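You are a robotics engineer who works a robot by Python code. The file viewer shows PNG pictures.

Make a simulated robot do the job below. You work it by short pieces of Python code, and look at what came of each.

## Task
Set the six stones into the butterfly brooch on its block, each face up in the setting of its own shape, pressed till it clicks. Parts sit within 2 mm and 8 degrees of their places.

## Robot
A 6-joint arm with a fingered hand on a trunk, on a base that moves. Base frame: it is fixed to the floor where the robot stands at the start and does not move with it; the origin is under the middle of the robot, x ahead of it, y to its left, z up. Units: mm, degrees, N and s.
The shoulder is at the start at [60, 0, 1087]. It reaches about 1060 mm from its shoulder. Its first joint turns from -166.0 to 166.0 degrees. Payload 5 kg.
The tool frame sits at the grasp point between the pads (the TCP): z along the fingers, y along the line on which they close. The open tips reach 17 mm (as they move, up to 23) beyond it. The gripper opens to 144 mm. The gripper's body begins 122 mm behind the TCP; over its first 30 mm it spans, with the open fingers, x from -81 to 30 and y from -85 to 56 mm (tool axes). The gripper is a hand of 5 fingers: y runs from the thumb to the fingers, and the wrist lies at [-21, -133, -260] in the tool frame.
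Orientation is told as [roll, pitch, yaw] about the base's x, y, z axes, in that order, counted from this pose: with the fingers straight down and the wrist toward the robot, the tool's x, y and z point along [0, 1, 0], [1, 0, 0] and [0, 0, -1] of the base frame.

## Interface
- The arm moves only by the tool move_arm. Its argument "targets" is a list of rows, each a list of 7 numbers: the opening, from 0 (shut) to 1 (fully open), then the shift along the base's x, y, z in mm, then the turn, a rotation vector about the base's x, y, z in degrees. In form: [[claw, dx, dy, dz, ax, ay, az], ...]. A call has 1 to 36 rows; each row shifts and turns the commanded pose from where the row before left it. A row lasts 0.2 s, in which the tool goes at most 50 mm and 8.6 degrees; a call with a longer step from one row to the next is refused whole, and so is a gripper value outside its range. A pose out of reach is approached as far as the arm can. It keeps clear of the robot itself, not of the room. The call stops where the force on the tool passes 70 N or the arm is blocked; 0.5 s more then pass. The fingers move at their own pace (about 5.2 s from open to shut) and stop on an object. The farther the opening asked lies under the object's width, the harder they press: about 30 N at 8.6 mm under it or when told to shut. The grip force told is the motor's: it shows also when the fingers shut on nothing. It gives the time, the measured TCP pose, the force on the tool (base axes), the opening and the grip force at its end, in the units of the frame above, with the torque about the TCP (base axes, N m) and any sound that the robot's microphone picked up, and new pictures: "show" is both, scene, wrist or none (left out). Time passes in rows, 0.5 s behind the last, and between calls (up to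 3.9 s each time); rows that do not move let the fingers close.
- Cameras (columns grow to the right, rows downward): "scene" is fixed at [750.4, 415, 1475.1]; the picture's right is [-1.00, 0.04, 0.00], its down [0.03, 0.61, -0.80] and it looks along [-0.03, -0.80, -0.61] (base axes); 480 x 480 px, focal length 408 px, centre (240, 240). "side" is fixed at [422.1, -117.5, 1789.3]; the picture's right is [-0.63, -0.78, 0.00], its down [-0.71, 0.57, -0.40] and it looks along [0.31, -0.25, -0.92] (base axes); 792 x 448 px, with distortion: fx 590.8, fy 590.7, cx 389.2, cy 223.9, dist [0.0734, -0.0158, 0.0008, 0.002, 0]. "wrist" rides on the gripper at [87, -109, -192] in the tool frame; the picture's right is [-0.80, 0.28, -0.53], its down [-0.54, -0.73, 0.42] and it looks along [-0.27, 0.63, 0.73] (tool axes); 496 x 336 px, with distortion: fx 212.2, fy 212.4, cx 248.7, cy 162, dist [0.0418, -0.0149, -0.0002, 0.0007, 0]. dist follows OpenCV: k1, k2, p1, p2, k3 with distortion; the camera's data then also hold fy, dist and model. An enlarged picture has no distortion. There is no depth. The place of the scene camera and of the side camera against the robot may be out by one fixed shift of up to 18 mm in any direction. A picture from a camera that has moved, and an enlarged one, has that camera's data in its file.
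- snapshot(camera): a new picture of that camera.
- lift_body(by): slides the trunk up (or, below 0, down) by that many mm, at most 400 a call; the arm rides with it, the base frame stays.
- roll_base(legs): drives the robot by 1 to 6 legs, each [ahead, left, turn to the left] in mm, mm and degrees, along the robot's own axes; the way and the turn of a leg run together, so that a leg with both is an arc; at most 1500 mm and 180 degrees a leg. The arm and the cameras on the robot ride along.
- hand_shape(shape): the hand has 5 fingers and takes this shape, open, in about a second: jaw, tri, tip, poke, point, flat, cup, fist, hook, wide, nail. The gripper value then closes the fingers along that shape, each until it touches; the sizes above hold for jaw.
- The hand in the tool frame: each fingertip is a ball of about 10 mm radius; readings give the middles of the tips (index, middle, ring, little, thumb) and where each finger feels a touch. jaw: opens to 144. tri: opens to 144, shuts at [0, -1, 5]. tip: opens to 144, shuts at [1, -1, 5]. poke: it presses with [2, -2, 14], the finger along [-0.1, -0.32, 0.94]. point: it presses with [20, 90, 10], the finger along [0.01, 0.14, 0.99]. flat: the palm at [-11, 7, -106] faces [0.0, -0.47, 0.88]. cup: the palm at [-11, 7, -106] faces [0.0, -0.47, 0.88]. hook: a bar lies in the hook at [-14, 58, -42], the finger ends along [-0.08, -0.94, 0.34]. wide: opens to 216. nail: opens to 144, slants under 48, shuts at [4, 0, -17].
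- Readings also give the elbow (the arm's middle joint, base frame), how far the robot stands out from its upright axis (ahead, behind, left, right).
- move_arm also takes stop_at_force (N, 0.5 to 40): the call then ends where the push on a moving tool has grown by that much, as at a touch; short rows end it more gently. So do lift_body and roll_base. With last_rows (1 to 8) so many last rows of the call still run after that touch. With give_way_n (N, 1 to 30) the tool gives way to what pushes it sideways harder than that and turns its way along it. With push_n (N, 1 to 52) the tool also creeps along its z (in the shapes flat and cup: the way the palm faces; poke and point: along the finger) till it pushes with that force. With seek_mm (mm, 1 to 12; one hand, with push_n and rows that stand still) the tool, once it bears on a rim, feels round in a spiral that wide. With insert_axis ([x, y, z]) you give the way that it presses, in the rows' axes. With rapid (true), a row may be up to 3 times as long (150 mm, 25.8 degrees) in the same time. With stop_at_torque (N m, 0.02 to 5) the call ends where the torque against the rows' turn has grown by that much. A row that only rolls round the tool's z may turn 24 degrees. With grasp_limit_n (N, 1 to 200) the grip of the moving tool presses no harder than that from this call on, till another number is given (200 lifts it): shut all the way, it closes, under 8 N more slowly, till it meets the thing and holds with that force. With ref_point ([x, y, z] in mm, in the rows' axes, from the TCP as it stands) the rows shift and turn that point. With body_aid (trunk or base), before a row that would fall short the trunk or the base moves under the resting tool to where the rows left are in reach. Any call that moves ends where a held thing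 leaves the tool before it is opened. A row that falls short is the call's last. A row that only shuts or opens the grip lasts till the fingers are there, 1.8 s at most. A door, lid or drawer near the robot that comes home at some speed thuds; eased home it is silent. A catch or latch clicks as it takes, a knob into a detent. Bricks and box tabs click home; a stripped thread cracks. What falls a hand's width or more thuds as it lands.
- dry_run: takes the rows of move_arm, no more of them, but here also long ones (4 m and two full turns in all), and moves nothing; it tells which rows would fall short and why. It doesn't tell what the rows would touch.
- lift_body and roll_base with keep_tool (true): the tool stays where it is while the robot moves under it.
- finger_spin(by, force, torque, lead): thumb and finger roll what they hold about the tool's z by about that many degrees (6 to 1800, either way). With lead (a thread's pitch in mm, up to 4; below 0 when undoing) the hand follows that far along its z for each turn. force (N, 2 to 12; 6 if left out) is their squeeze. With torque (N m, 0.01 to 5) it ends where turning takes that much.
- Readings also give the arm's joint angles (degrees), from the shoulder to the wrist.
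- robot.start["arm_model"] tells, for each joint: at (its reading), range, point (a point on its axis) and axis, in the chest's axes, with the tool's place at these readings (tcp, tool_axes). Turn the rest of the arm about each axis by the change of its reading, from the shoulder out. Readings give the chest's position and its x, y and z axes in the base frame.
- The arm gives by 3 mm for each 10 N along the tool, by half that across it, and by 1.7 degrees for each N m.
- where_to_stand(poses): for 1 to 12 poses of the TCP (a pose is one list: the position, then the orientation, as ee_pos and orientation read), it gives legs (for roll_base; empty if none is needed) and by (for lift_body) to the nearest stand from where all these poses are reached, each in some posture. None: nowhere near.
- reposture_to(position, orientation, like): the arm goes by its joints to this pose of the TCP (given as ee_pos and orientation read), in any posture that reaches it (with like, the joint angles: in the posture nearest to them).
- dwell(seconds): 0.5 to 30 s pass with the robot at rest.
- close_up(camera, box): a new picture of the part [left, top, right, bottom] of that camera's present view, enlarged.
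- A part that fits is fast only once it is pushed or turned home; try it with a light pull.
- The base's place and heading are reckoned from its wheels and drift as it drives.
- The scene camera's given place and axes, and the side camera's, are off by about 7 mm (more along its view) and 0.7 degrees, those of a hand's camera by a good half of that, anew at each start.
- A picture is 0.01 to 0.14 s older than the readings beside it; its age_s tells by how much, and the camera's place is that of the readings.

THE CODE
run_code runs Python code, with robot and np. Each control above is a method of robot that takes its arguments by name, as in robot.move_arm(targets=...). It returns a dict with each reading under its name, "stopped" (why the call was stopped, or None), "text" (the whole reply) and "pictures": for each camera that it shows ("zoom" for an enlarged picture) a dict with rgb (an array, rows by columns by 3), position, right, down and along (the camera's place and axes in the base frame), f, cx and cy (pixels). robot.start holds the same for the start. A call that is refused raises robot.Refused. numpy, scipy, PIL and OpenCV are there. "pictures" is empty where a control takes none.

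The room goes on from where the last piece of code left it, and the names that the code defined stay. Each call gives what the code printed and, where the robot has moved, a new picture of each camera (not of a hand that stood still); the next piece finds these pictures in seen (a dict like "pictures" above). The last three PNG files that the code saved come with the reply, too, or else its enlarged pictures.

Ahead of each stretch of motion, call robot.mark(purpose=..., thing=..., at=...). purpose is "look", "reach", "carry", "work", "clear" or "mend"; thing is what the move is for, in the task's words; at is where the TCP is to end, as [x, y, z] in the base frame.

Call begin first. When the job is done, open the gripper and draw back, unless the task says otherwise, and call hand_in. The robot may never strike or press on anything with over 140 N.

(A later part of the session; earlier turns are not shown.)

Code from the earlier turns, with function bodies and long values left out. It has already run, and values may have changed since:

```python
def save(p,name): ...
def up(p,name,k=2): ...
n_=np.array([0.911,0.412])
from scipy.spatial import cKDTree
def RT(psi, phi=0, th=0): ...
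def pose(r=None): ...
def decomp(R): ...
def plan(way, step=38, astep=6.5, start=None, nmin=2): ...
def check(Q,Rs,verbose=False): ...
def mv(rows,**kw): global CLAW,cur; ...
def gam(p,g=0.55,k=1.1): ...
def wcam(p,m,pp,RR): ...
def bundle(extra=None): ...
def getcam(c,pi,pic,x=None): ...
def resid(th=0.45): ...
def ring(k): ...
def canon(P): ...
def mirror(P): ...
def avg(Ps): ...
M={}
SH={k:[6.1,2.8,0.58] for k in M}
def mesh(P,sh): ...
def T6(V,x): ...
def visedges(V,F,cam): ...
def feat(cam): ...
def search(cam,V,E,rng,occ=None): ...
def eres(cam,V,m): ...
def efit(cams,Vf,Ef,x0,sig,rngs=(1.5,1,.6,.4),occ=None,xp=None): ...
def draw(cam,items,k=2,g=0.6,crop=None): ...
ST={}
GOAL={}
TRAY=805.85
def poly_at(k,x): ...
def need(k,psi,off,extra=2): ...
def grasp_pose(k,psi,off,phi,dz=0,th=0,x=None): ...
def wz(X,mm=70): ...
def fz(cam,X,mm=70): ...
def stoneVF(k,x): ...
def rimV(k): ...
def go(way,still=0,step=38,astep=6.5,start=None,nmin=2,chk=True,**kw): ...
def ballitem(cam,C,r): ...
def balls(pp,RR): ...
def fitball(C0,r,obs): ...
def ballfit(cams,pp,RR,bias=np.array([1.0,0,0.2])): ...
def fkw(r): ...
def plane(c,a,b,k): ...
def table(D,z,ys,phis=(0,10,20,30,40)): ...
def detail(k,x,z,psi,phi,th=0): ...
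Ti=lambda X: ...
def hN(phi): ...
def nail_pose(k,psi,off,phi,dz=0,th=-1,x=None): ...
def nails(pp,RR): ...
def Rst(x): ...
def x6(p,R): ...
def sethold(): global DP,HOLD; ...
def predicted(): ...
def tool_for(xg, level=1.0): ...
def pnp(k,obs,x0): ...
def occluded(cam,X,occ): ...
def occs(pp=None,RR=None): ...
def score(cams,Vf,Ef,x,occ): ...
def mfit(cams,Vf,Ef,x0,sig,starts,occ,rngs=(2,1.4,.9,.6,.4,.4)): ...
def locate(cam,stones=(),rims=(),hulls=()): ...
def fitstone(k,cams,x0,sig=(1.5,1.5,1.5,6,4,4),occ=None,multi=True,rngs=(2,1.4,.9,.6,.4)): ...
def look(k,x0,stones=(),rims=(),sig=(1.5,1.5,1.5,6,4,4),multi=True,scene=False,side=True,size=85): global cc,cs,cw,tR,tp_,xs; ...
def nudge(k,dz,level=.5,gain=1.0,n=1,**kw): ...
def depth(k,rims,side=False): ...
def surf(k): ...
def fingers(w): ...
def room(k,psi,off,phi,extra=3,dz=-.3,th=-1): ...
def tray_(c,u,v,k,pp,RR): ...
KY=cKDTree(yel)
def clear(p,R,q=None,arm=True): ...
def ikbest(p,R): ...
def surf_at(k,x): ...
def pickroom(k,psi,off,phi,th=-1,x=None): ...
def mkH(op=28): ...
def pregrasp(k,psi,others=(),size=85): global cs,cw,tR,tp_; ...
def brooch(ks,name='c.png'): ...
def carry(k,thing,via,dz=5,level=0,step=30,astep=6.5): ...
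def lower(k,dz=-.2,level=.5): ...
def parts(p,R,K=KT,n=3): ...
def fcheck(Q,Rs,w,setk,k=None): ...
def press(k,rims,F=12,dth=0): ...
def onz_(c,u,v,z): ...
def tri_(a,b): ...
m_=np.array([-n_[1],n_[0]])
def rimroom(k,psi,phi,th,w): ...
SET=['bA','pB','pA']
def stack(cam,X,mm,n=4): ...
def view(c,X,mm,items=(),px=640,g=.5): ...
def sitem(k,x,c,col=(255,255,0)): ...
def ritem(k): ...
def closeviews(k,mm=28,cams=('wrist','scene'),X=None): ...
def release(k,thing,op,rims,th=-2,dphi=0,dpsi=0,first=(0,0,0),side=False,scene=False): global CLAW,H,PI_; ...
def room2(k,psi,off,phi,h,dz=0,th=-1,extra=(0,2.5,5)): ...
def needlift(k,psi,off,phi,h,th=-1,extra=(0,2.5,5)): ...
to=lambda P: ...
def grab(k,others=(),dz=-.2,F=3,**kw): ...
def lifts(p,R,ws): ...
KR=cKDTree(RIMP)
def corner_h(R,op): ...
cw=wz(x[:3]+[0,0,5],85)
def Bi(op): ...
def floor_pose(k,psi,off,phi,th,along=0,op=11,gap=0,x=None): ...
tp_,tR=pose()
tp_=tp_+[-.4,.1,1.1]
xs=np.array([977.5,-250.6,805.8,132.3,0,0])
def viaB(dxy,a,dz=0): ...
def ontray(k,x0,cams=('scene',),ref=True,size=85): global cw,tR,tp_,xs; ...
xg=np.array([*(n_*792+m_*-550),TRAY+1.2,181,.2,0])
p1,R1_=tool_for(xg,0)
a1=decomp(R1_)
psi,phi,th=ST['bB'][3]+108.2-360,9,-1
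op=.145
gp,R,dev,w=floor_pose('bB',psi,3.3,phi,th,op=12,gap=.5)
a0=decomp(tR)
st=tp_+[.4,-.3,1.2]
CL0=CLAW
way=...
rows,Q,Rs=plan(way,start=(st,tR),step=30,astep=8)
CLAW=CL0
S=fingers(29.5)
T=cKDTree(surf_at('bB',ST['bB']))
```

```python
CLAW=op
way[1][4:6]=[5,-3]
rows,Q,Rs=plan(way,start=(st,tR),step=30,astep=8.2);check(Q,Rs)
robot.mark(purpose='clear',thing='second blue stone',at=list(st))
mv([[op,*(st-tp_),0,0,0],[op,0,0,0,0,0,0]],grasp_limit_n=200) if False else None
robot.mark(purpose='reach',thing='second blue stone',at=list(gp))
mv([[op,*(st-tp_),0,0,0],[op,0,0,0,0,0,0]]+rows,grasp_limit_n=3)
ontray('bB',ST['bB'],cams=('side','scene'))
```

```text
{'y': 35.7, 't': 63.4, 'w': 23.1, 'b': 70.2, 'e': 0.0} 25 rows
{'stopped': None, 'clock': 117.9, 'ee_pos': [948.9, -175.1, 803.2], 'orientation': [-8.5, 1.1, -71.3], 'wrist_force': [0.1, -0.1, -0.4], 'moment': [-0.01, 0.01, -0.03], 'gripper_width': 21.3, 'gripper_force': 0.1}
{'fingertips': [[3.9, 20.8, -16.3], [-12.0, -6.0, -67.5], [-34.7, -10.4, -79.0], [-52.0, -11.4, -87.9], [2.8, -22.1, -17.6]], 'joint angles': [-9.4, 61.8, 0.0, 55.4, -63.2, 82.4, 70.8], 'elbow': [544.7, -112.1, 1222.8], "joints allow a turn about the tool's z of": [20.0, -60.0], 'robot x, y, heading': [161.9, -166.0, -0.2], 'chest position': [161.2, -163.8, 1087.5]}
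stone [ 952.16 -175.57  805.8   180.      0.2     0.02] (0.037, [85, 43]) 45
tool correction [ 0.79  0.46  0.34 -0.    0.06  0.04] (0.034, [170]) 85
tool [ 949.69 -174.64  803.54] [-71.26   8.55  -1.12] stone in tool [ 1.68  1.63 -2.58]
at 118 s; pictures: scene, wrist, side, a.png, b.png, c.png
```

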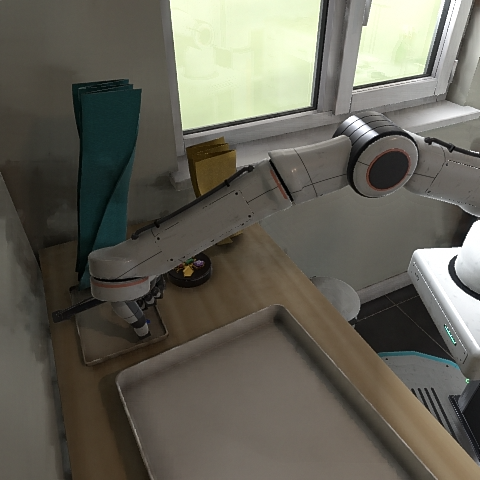

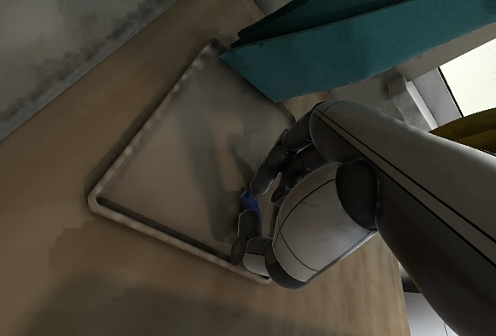

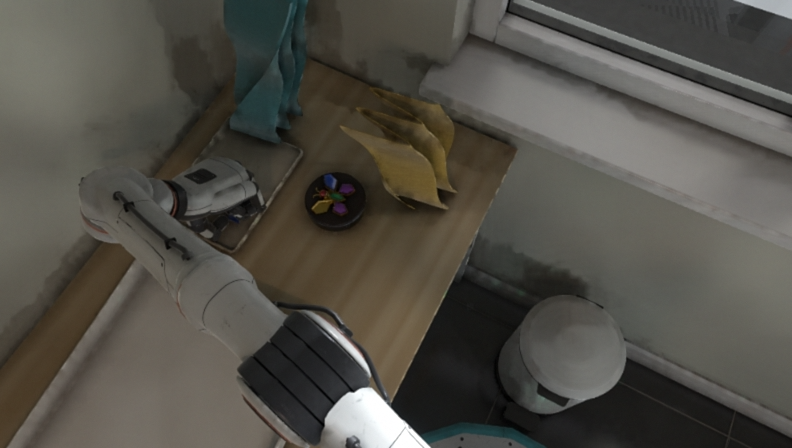

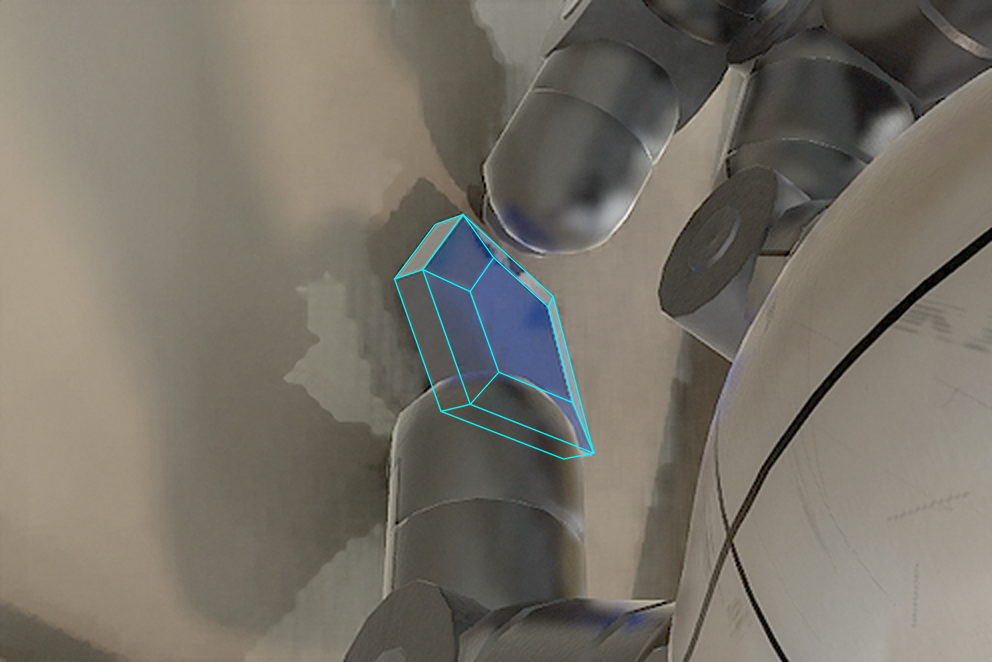

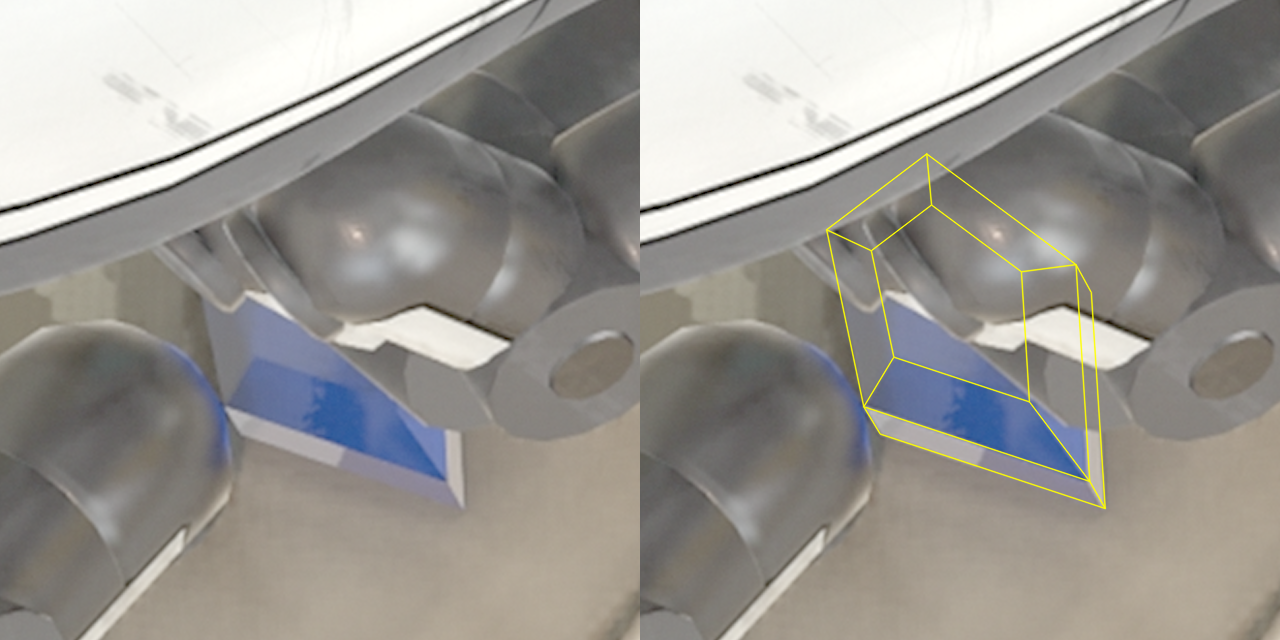

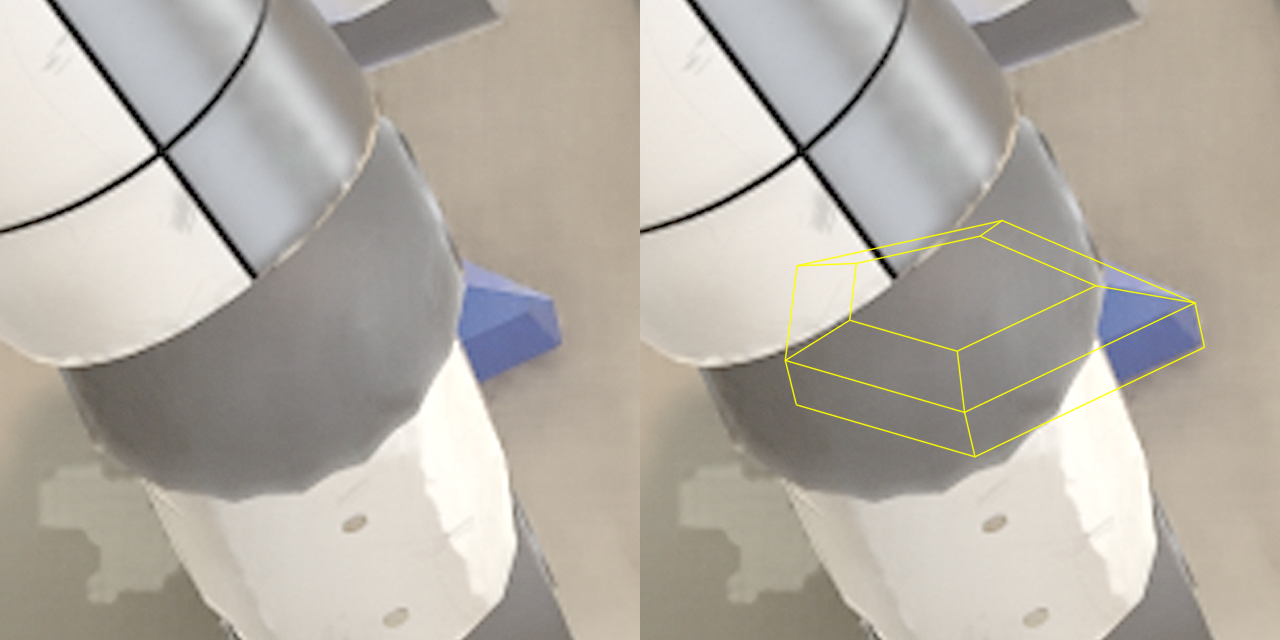

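```python
gp,R,dev,w=floor_pose('bB',-71.3,3.3,8.55,-1.1,op=12,gap=.5);d=gp-tp_;print(d)
mv([[CLAW,*d,0,0,0],[0,0,0,0,0,0,0],[0,0,0,0,0,0,0]],grasp_limit_n=3)
ontray('bB',ST['bB'],cams=('side','scene'))
print('A heights',[round(float((tp_+tR@a)[2]-TRAY),1) for a in([-1.4,9,-6.7],[-1.2,-10,-6.7])])
print(((np.c_[poly_at('bB',ST['bB']),[TRAY+3.7]*5]-tp_)@tR).round(1))
brooch(SET)
```

```text
[ 1.3  -2.14 -1.  ]
{'stopped': None, 'clock': 119.4, 'ee_pos': [952.4, -177.4, 801.6], 'orientation': [-8.3, 1.1, -71.3], 'wrist_force': [0.4, 0.3, 0.9], 'moment': [-0.02, -0.02, 0.01], 'gripper_width': 14.2, 'gripper_force': 3.7}
{'mean force': [0.18, -0.12, 0.8], 'fingertips': [[4.1, 15.9, -16.4], [-11.7, -5.2, -75.7], [-34.3, -9.9, -85.5], [-51.2, -9.9, -93.8], [2.9, -18.8, -17.4]], 'touch': [[2.6, 8.7, -8.7], None, None, None, [2.0, -11.9, -6.8]], 'joint angles': [-9.2, 62.1, 0.0, 54.8, -63.3, 82.5, 70.4], 'elbow': [544.9, -112.8, 1217.9], "joints allow a turn about the tool's z of": [20.0, -60.0], 'robot x, y, heading': [161.9, -166.0, -0.2], 'chest position': [161.1, -163.8, 1087.5]}
stone [ 953.57 -176.53  805.8   180.75    0.2     0.01] (0.036, [80, 41]) 41
tool correction [-0.53 -0.03  1.1  -0.02  0.03  0.02] (0.046, [107]) 56
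tool [ 951.87 -177.43  802.7 ] [-71.28   8.34  -1.1 ] stone in tool [ 1.43 -0.36 -3.34]
A heights [3.5, 3.8]
[[-18.1  -6.4  -4.1]
 [ -4.4   8.9  -6.5]
 [ 12.9  10.2  -9. ]
 [ 15.5  -0.2  -9.2]
 [  2.3 -11.5  -7. ]]
bA rel [ 0.01  0.01 -1.82  0.37 -1.47 -0.11] (0.028, [159, 0]) 79
pB rel [ 0.27  0.06 -1.88  1.65 -0.94 -2.02] (0.039, [130, 111]) 91
pA rel [ 0.07  0.06 -1.75  0.65  0.02 -1.63] (0.032, [142, 0]) 58
r rel [-0.05  0.05 -2.05  0.58 -0.12 -0.1 ] (0.023, [85, 0]) 38
g rel [ 0.46 -0.09 -1.7   0.64 -1.74 -2.71] (0.024, [126, 0]) 57
at 119 s; pictures: scene, wrist, side, a.png, b.png, c.png
```

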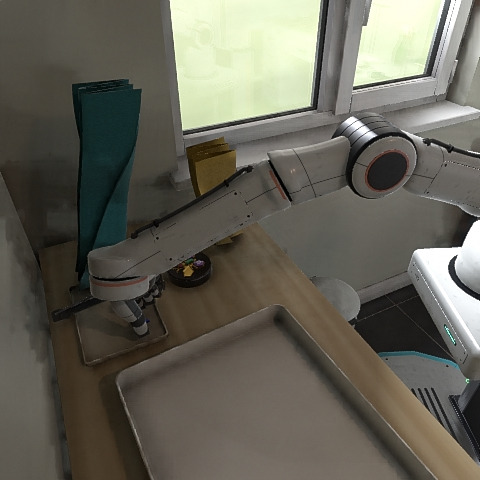

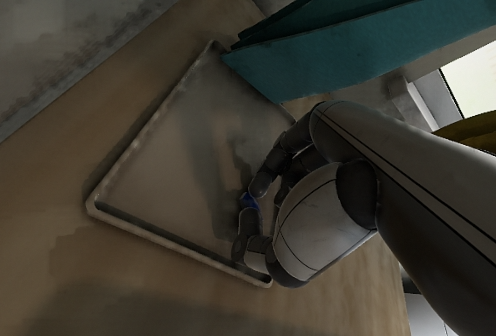

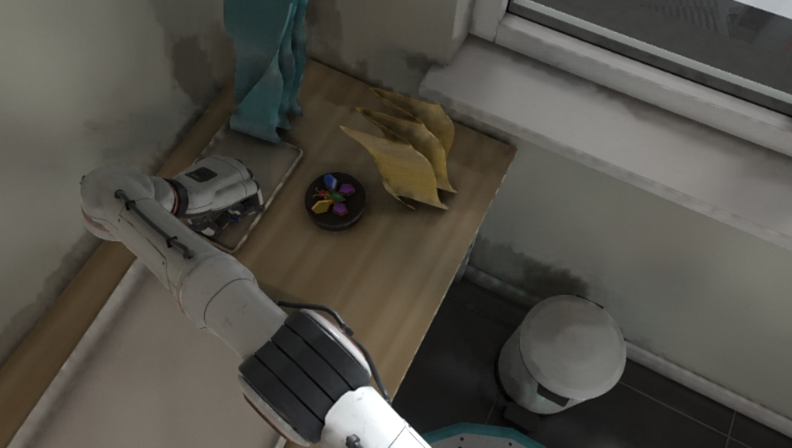

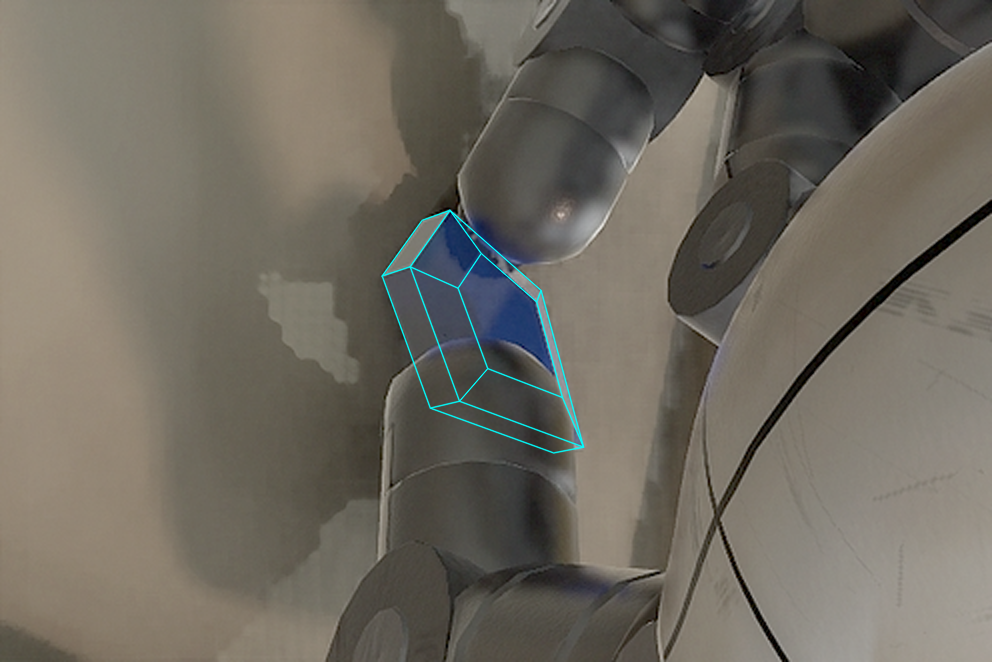

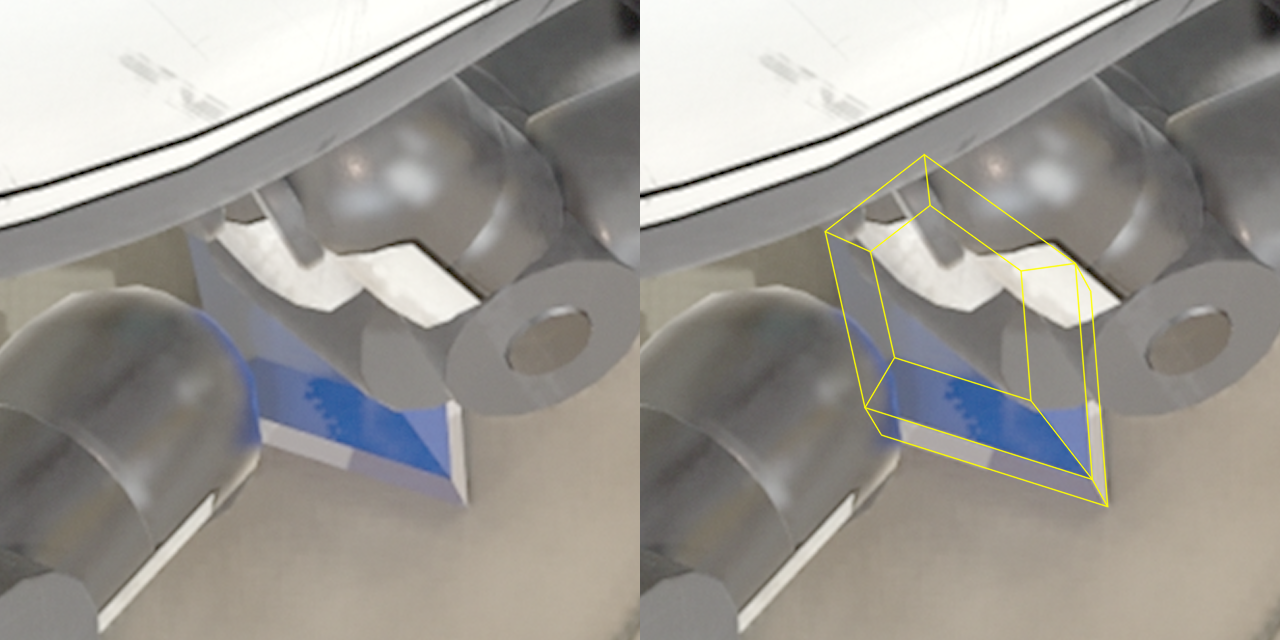

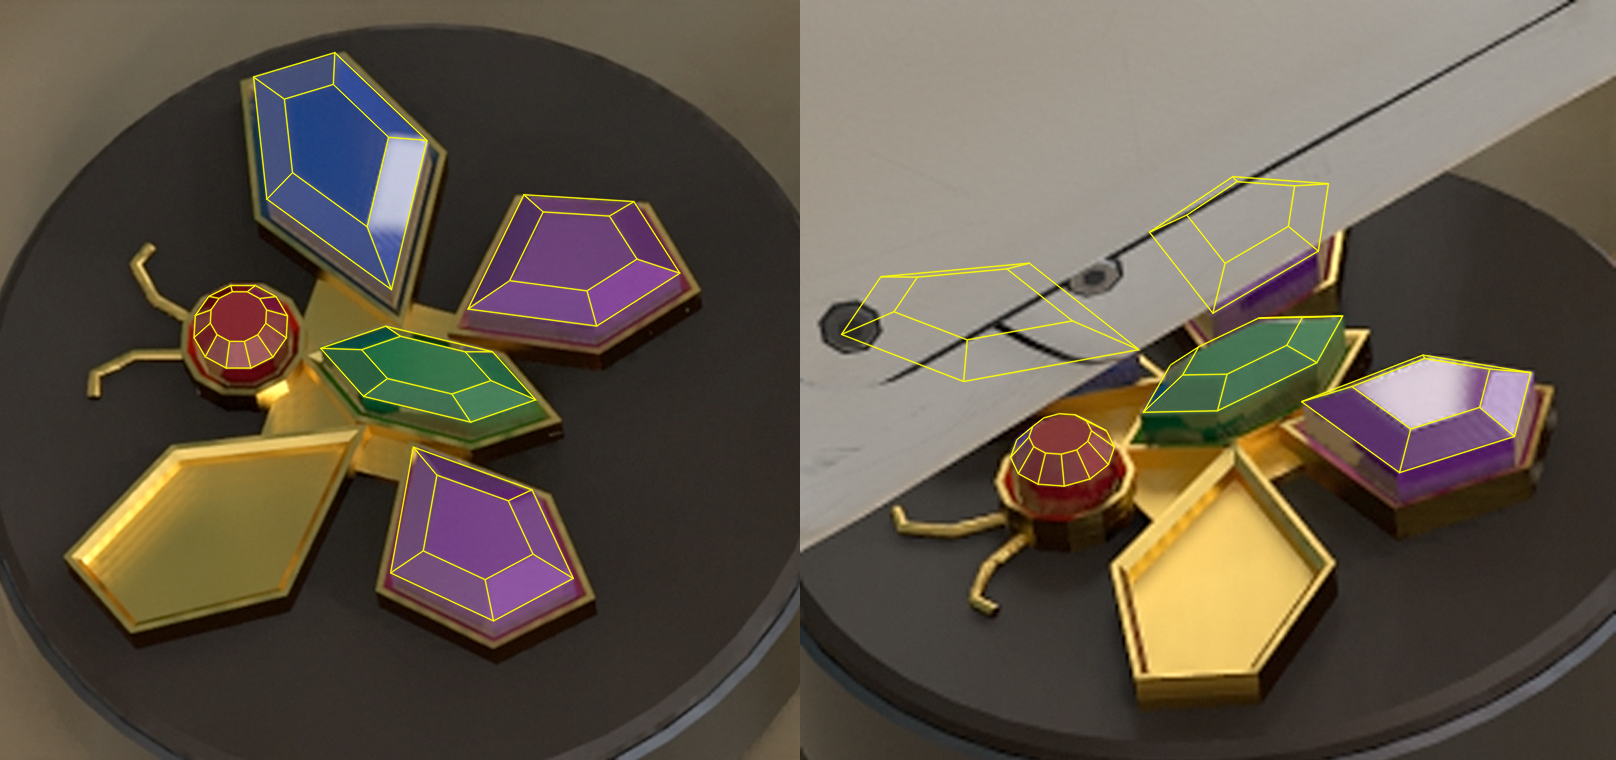

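```python
sethold();H=mkH(14)
p1,R1_=tool_for(GOAL['bB'][:6]+[0,0,6,0,0,0],0);a1=decomp(R1_);print(p1,a1,lifts(p1-[0,0,6],R1_,(22,26,30)),clear(p1,R1_,ikbest(p1,R1_)))
robot.mark(purpose='carry',thing='second blue stone',at=list(p1-[0,0,6]))
mv([[0,0,0,2.5,0,0,0],[0,0,0,4,0,0,0]])
look('bB',predicted(),size=85,sig=(1.2,1.2,1.2,4,6,6),side=True,scene=True)
```

```text
[ 855.29 -306.97  836.3 ] [15.77  8.19 -0.86] {'bA': [-1.8, -1.8, -1.8], 'pB': [-1.8, -1.8, -1.8], 'pA': [-1.8, -1.8, -1.8], 'r': [-1.8, -1.8, -1.8], 'g': [-1.8, -1.8, -1.8]} ({'y': np.float64(12.136368211788167), 't': np.float64(67.12292314799977), 'w': np.float64(240.94322952826906), 'b': np.float64(169.6247079051948), 'e': np.float64(2.487315615057323e-13)}, array([ 17.78,  31.55,   0.  , 104.63,  51.75,  18.65, -92.21]))
{'stopped': None, 'clock': 120.2, 'ee_pos': [951.0, -176.9, 808.3], 'orientation': [-8.3, 1.1, -71.3], 'wrist_force': [0.5, -0.6, -0.6], 'moment': [0.0, -0.03, 0.01], 'gripper_width': 13.6, 'gripper_force': 2.9}
{'fingertips': [[4.1, 15.9, -16.4], [-11.7, -5.2, -75.7], [-36.0, -8.8, -85.9], [-51.2, -9.9, -93.8], [2.9, -18.8, -17.4]], 'touch': [[0.0, 8.7, -8.9], None, None, None, [1.9, -11.9, -7.7]], 'joint angles': [-9.2, 61.6, 0.0, 55.0, -63.3, 82.8, 70.0], 'elbow': [543.0, -112.1, 1221.2], "joints allow a turn about the tool's z of": [20.0, -60.0], 'robot x, y, heading': [161.9, -166.0, -0.2], 'chest position': [161.1, -163.8, 1087.5]}
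bB pose [ 952.12 -176.15  812.3  -179.57    1.73    2.31] (0.031, [127, 78, 44]) 105
tool [ 950.5 -177.3  809.1] [-71.3   8.3  -1.1] stone in tool [ 1.42 -0.63 -3.43]
at 120 s; pictures: scene, wrist, side, a.png, b.png, c.png
```

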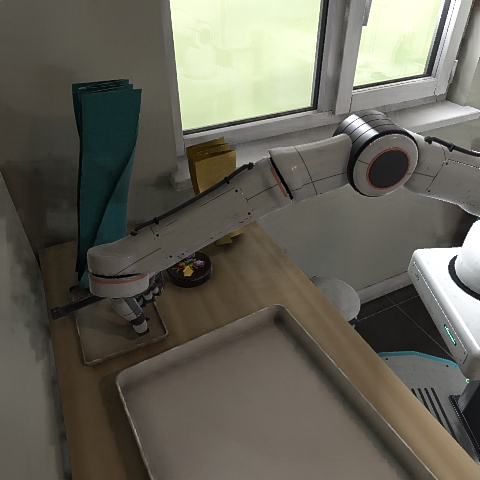

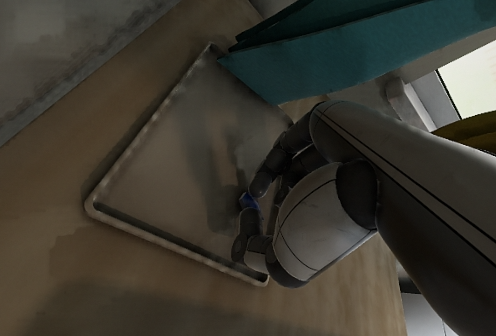

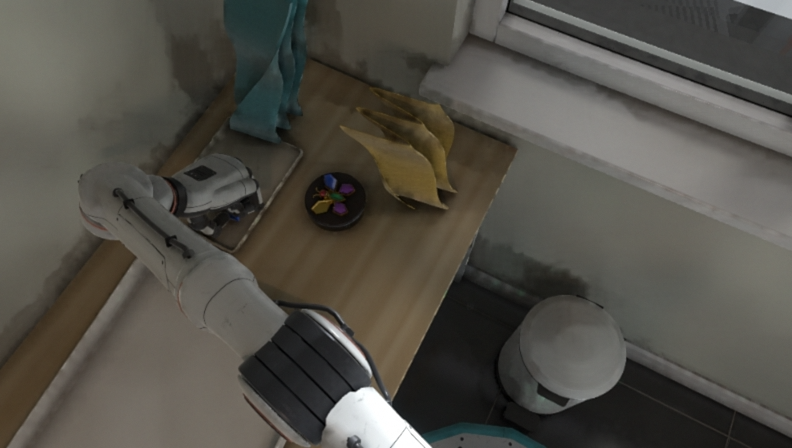

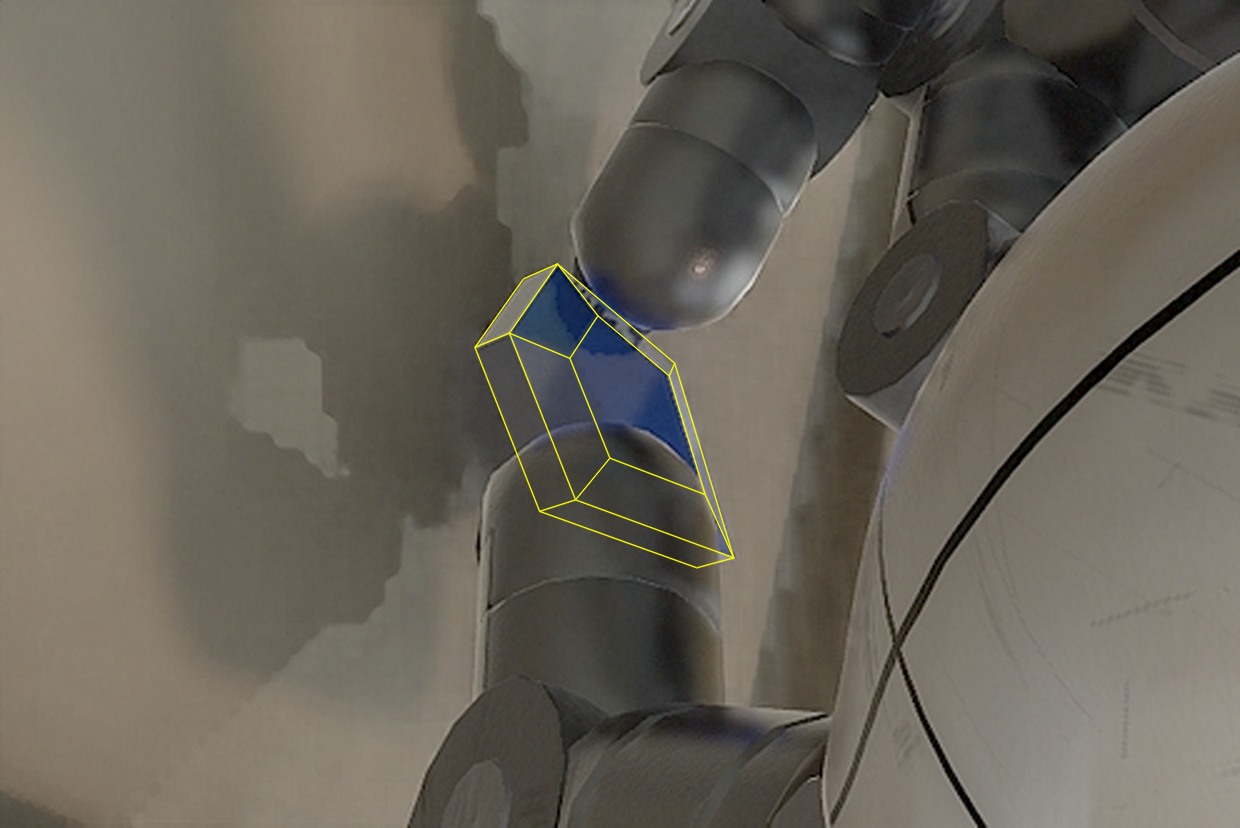

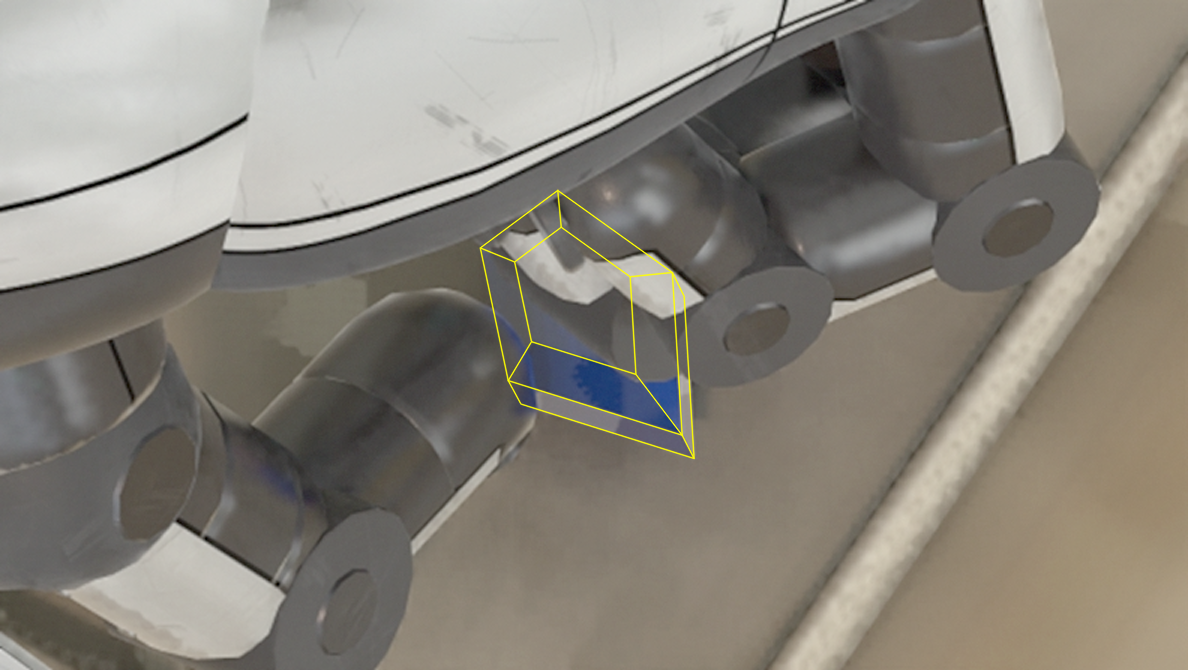

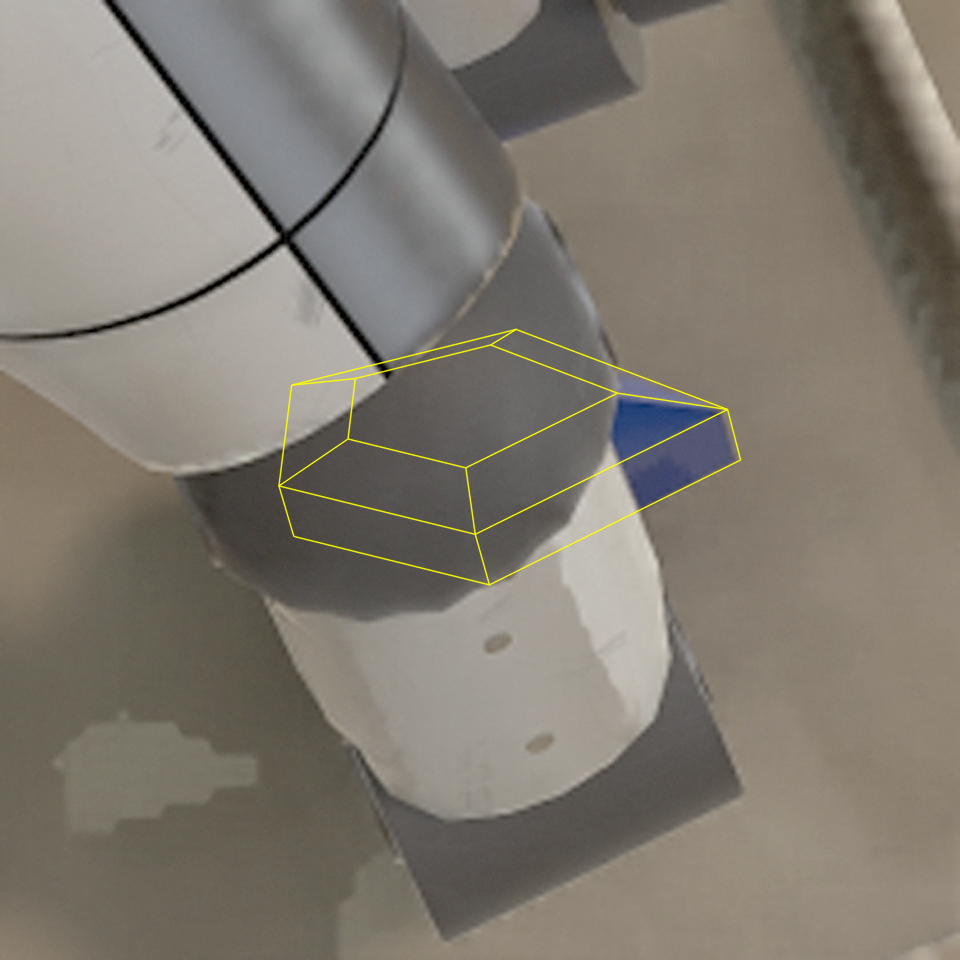

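```python
sethold()
p1,R1_=tool_for(GOAL['bB'][:6]+[0,0,6,0,0,0],0);a1=decomp(R1_);a0=decomp(tR);print(p1,a1)
p2,R2_=tool_for(GOAL['bB'][:6],1);print('level',p2,decomp(R2_))
def stone_tool(a,xyz): 
    R=RT(*a);return np.array(xyz)-R@HOLD[0]
for a in([16,6.6,1.2],[16,8.3,1],[16,8.3,-1],[16,10,1]):
    p=stone_tool(a,GOAL['bB'][:3]);R=RT(*a);q=ikbest(p,R);d,q=clear(p,R,q);print(a,x6(p+R@HOLD[0],R@HOLD[1]),round(d['y'],1),q.round(0),parts(p,R,KY,2))
a1=np.array([16,9.5,.3]);p1=stone_tool(a1,GOAL['bB'][:3]+[0,0,6])
way=[[*(tp_+[-4,-4,14]),a0[0]+4,*a0[1:],0],[905,-225,850,-22,5,-2.5,0],[*(p1+[6,14,11]),a1[0]-6,8,-1,0],[*p1,*a1,0]]
rows,Q,Rs=plan(way,start=(tp_,tR),step=28,astep=6.5);check(Q,Rs,True);fcheck(Q,Rs,22,SET,'bB')
print(robot.dry_run(targets=rows)['text'])
```

```text
[ 855.52 -306.68  836.08] [16.04  4.36 -0.46]
level [ 855.65 -306.78  830.17] [16.06  6.66  1.28]
[16, 6.6, 1.2] [ 854.47 -305.23  833.4   -92.27    0.04    0.09] 10.1 [  19.   32.    0.  105.   63.   20. -104.] [(10, [-52.0, -48.0, -161.0], [819.0, -383.0, 1005.0]), (12, [-50.0, -62.0, -170.0], [819.0, -383.0, 1005.0])]
[16, 8.3, 1] [ 854.47 -305.23  833.4   -92.3    -1.65   -0.18] 14.5 [  18.   32.    0.  106.   64.   18. -105.] [(15, [-52.0, -48.0, -161.0], [819.0, -383.0, 1005.0]), (17, [-50.0, -62.0, -170.0], [821.0, -378.0, 1021.0])]
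[16, 8.3, -1] [ 854.47 -305.23  833.4   -92.27   -2.2     1.74] 14.2 [ 18.  32.   0. 104.  53.  18. -94.] [(14, [-50.0, -62.0, -170.0], [821.0, -378.0, 1021.0]), (15, [-52.0, -48.0, -161.0], [819.0, -383.0, 1005.0])]
[16, 10, 1] [ 854.47 -305.23  833.4   -92.33   -3.28   -0.65] 19.1 [  18.   31.    0.  107.   67.   16. -107.] [(19, [-52.0, -48.0, -161.0], [819.0, -383.0, 1005.0]), (21, [-50.0, -62.0, -170.0], [821.0, -378.0, 1021.0])]
[ 950. -177.  809.] {'y': 188, 't': 72, 'w': 26, 'b': 74, 'e': 0} [ -9.  61.   0.  55. -63.  83.  70.]
[ 949. -179.  814.] {'y': 185, 't': 70, 'w': 30, 'b': 75, 'e': 0} [ -9.  60.   0.  57. -63.  81.  70.]
[ 948. -180.  821.] {'y': 180, 't': 68, 'w': 35, 'b': 76, 'e': 0} [ -9.  58.   0.  59. -63.  80.  70.]
[ 945. -183.  825.] {'y': 175, 't': 67, 'w': 43, 'b': 76, 'e': 0} [ -9.  56.   0.  62. -63.  77.  69.]
[ 942. -186.  829.] {'y': 169, 't': 66, 'w': 54, 'b': 78, 'e': 0} [ -8.  54.   0.  66. -62.  73.  69.]
[ 939. -189.  834.] {'y': 162, 't': 65, 'w': 69, 'b': 80, 'e': 0} [ -8.  51.   0.  71. -62.  68.  69.]
[ 934. -193.  838.] {'y': 155, 't': 64, 'w': 87, 'b': 82, 'e': 0} [ -7.  48.   0.  76. -61.  61.  68.]
[ 929. -198.  842.] {'y': 147, 't': 64, 'w': 109, 'b': 86, 'e': 0} [ -6.  45.   0.  80. -60.  55.  67.]
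[ 924. -204.  845.] {'y': 140, 't': 65, 'w': 134, 'b': 91, 'e': 0} [ -4.  42.   0.  85. -59.  47.  64.]
[ 918. -210.  848.] {'y': 130, 't': 66, 'w': 160, 'b': 97, 'e': 0} [ -3.  39.   0.  89. -57.  40.  60.]
[ 912. -217.  849.] {'y': 118, 't': 64, 'w': 169, 'b': 103, 'e': 0} [ -1.  37.   0.  93. -54.  34.  55.]
[ 906. -224.  850.] {'y': 105, 't': 61, 'w': 173, 'b': 110, 'e': 0} [  1.  35.   0.  95. -49.  28.  48.]
[ 899. -233.  850.] {'y': 91, 't': 59, 'w': 179, 'b': 118, 'e': 0} [  3.  34.   0.  98. -44.  22.  39.]
[ 891. -244.  850.] {'y': 76, 't': 57, 'w': 188, 'b': 127, 'e': 0} [  5.  33.   0. 100. -35.  18.  26.]
[ 883. -256.  849.] {'y': 61, 't': 56, 'w': 197, 'b': 137, 'e': 0} [  8.  32.   0. 102. -20.  14.   8.]
[ 876. -268.  849.] {'y': 47, 't': 57, 'w': 207, 'b': 148, 'e': 0} [ 10.  31.   0. 103.  -1.  12. -17.]
[ 869. -279.  848.] {'y': 35, 't': 58, 'w': 217, 'b': 155, 'e': 0} [ 12.  30.   0. 104.  18.  12. -41.]
[ 864. -288.  848.] {'y': 27, 't': 61, 'w': 225, 'b': 162, 'e': 0} [ 14.  30.   0. 105.  33.  13. -61.]
[ 861. -295.  847.] {'y': 21, 't': 63, 'w': 231, 'b': 167, 'e': 0} [ 15.  30.   0. 105.  42.  15. -74.]
[ 858. -300.  844.] {'y': 18, 't': 65, 'w': 235, 'b': 169, 'e': 0} [ 16.  30.   0. 105.  49.  16. -85.]
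[ 857. -304.  840.] {'y': 17, 't': 68, 'w': 239, 'b': 167, 'e': 0} [ 17.  31.   0. 106.  55.  16. -94.]
[ 856. -307.  836.] {'y': 16, 't': 70, 'w': 241, 'b': 163, 'e': 0} [  18.   31.    0.  106.   60.   17. -100.]
{'y': 15.9, 't': 55.8, 'w': 25.9, 'b': 73.7, 'e': 0.0} 21 rows
{'bA': 20.3, 'pB': 6.0, 'pA': 22.6, 'r': 12.5, 'g': 6.1}
every row is in reach
fingertips at the last pose, as now bent (base frame): [[870.0, -297.0, 850.0], [851.0, -308.0, 911.0], [853.0, -330.0, 926.0], [856.0, -344.0, 937.0], [837.0, -307.0, 852.0]]
at 120 s; pictures: scene, wrist, side
```

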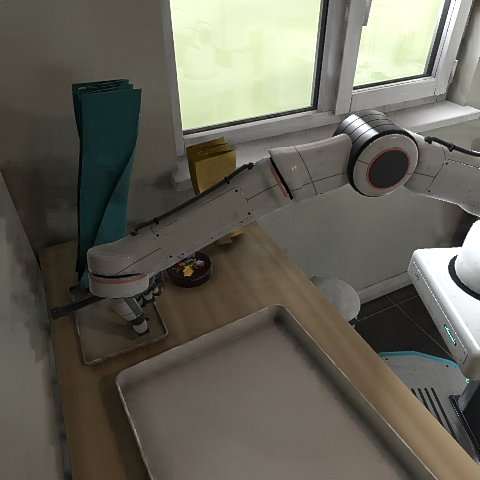

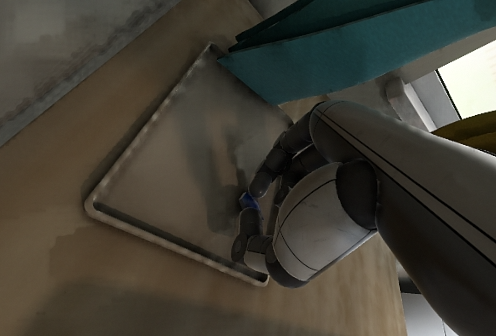

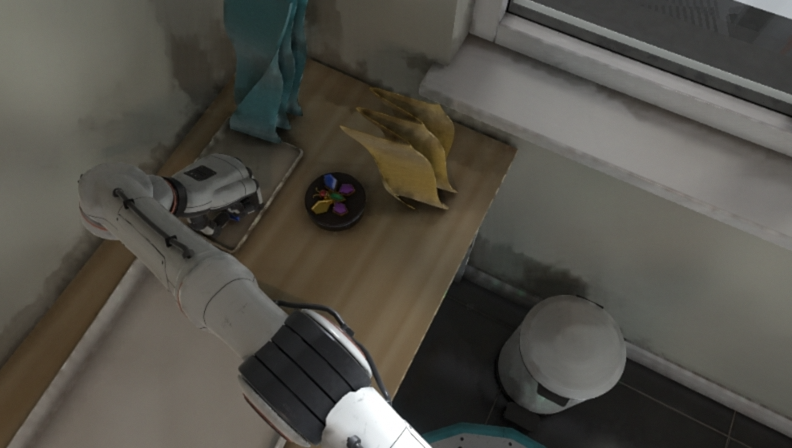

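```python
way=[[*(tp_+[-3,-3,14]),a0[0]+4,*a0[1:],0],[914,-213,848,-22,5,-2.5,0],[876,-268,850,9,6.5,-1.8,0],[*(p1+[2,5,7]),15.5,9.3,0,0],[*p1,*a1,0]]
rows,Q,Rs=plan(way,start=(tp_,tR),step=28,astep=6.8);check(Q,Rs,True);fcheck(Q,Rs,22,SET,'bB')
dr=robot.dry_run(targets=rows)['text'];assert dr.startswith('every')
mv(rows)
look('bB',predicted(),rims=['bB'],size=90,sig=(1.2,1.2,1.2,4,5,5),side=False,scene=True);print(xs-GOAL['bB'][:6])
up(gam(fz('side',np.array([820,-375,1005.]),190)),'c.png',1.7)
```

```text
[ 950. -177.  809.] {'y': 188, 't': 72, 'w': 26, 'b': 74, 'e': 0} [ -9.  61.   0.  55. -63.  83.  70.]
[ 950. -178.  815.] {'y': 185, 't': 70, 'w': 29, 'b': 75, 'e': 0} [ -9.  60.   0.  57. -63.  81.  70.]
[ 948. -180.  821.] {'y': 181, 't': 69, 'w': 34, 'b': 75, 'e': 0} [ -9.  58.   0.  59. -63.  80.  70.]
[ 946. -181.  825.] {'y': 176, 't': 67, 'w': 41, 'b': 76, 'e': 0} [ -9.  57.   0.  62. -63.  77.  69.]
[ 944. -184.  829.] {'y': 172, 't': 66, 'w': 52, 'b': 77, 'e': 0} [ -9.  54.   0.  66. -62.  73.  69.]
[ 941. -186.  833.] {'y': 166, 't': 66, 'w': 66, 'b': 78, 'e': 0} [ -8.  51.   0.  70. -62.  68.  69.]
[ 938. -189.  837.] {'y': 160, 't': 66, 'w': 83, 'b': 80, 'e': 0} [ -7.  48.   0.  75. -61.  62.  68.]
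[ 934. -193.  840.] {'y': 154, 't': 66, 'w': 104, 'b': 83, 'e': 0} [ -6.  45.   0.  79. -60.  55.  66.]
[ 929. -197.  843.] {'y': 148, 't': 68, 'w': 127, 'b': 87, 'e': 0} [ -5.  43.   0.  84. -58.  48.  64.]
[ 925. -202.  845.] {'y': 140, 't': 69, 'w': 152, 'b': 92, 'e': 0} [ -3.  40.   0.  88. -56.  41.  60.]
[ 919. -207.  847.] {'y': 129, 't': 66, 'w': 158, 'b': 98, 'e': 0} [ -2.  38.   0.  91. -53.  34.  55.]
[ 914. -213.  848.] {'y': 117, 't': 62, 'w': 161, 'b': 104, 'e': 0} [  0.  36.   0.  94. -49.  28.  48.]
[ 908. -220.  849.] {'y': 104, 't': 57, 'w': 165, 'b': 111, 'e': 0} [  2.  35.   0.  96. -43.  23.  38.]
[ 902. -229.  849.] {'y': 90, 't': 54, 'w': 171, 'b': 119, 'e': 0} [  4.  34.   0.  98. -33.  18.  24.]
[ 895. -238.  849.] {'y': 75, 't': 51, 'w': 178, 'b': 128, 'e': 0} [  6.  33.   0.  99. -17.  15.   4.]
[ 889. -248.  850.] {'y': 59, 't': 49, 'w': 187, 'b': 138, 'e': 0} [  9.  32.   0. 100.   2.  14. -20.]
[ 882. -258.  850.] {'y': 47, 't': 50, 'w': 196, 'b': 147, 'e': 0} [ 11.  32.   0. 101.  18.  14. -41.]
[ 876. -268.  850.] {'y': 37, 't': 51, 'w': 206, 'b': 155, 'e': 0} [ 12.  31.   0. 102.  29.  16. -57.]
[ 869. -280.  849.] {'y': 28, 't': 56, 'w': 217, 'b': 161, 'e': 0} [ 14.  31.   0. 103.  38.  16. -71.]
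[ 863. -292.  847.] {'y': 21, 't': 62, 'w': 228, 'b': 167, 'e': 0} [ 16.  30.   0. 105.  47.  16. -83.]
[ 858. -300.  844.] {'y': 17, 't': 67, 'w': 236, 'b': 170, 'e': 0} [ 17.  30.   0. 106.  53.  17. -92.]
[ 857. -305.  841.] {'y': 16, 't': 69, 'w': 240, 'b': 167, 'e': 0} [ 17.  31.   0. 106.  57.  17. -97.]
[ 856. -307.  836.] {'y': 16, 't': 70, 'w': 241, 'b': 163, 'e': 0} [  18.   31.    0.  106.   60.   17. -100.]
{'y': 15.9, 't': 49.5, 'w': 25.9, 'b': 73.7, 'e': 0.0} 22 rows
{'bA': 20.3, 'pB': 6.0, 'pA': 22.6, 'r': 12.5, 'g': 6.1}
{'stopped': None, 'clock': 124.9, 'ee_pos': [856.4, -308.9, 834.9], 'orientation': [-9.7, 0.1, 16.0], 'wrist_force': [-0.9, 0.3, -0.8], 'moment': [0.01, -0.02, 0.03], 'gripper_width': 13.6, 'gripper_force': 3.3}
{'fingertips': [[4.1, 15.9, -16.4], [-11.7, -5.2, -75.7], [-36.0, -8.8, -85.9], [-51.2, -9.9, -93.8], [2.9, -18.8, -17.4]], 'touch': [[-0.9, 9.7, -8.2], None, None, None, [2.3, -12.3, -7.6]], 'joint angles': [17.3, 31.3, 0.0, 105.6, 57.7, 16.5, -97.7], 'elbow': [425.0, -229.9, 1368.4], "joints allow a turn about the tool's z of": [10.0, -100.0], 'robot x, y, heading': [161.9, -166.0, -0.2], 'chest position': [160.7, -165.0, 1086.2]}
tool correction [ 0.66  0.93  1.26  0.01 -0.01 -0.01] (0.003, [39]) 37
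bB pose [ 856.33 -306.64  838.93  -92.65   -4.93   -0.08] (0.032, [123, 133]) 137
tool [ 857.06 -307.97  836.16] [15.99  9.7  -0.09] stone in tool [ 0.99 -0.34 -2.98]
[ 1.86 -1.41  5.53 -0.44 -4.93 -0.08]
at 125 s; pictures: scene, wrist, side, a.png, b.png, c.png
```

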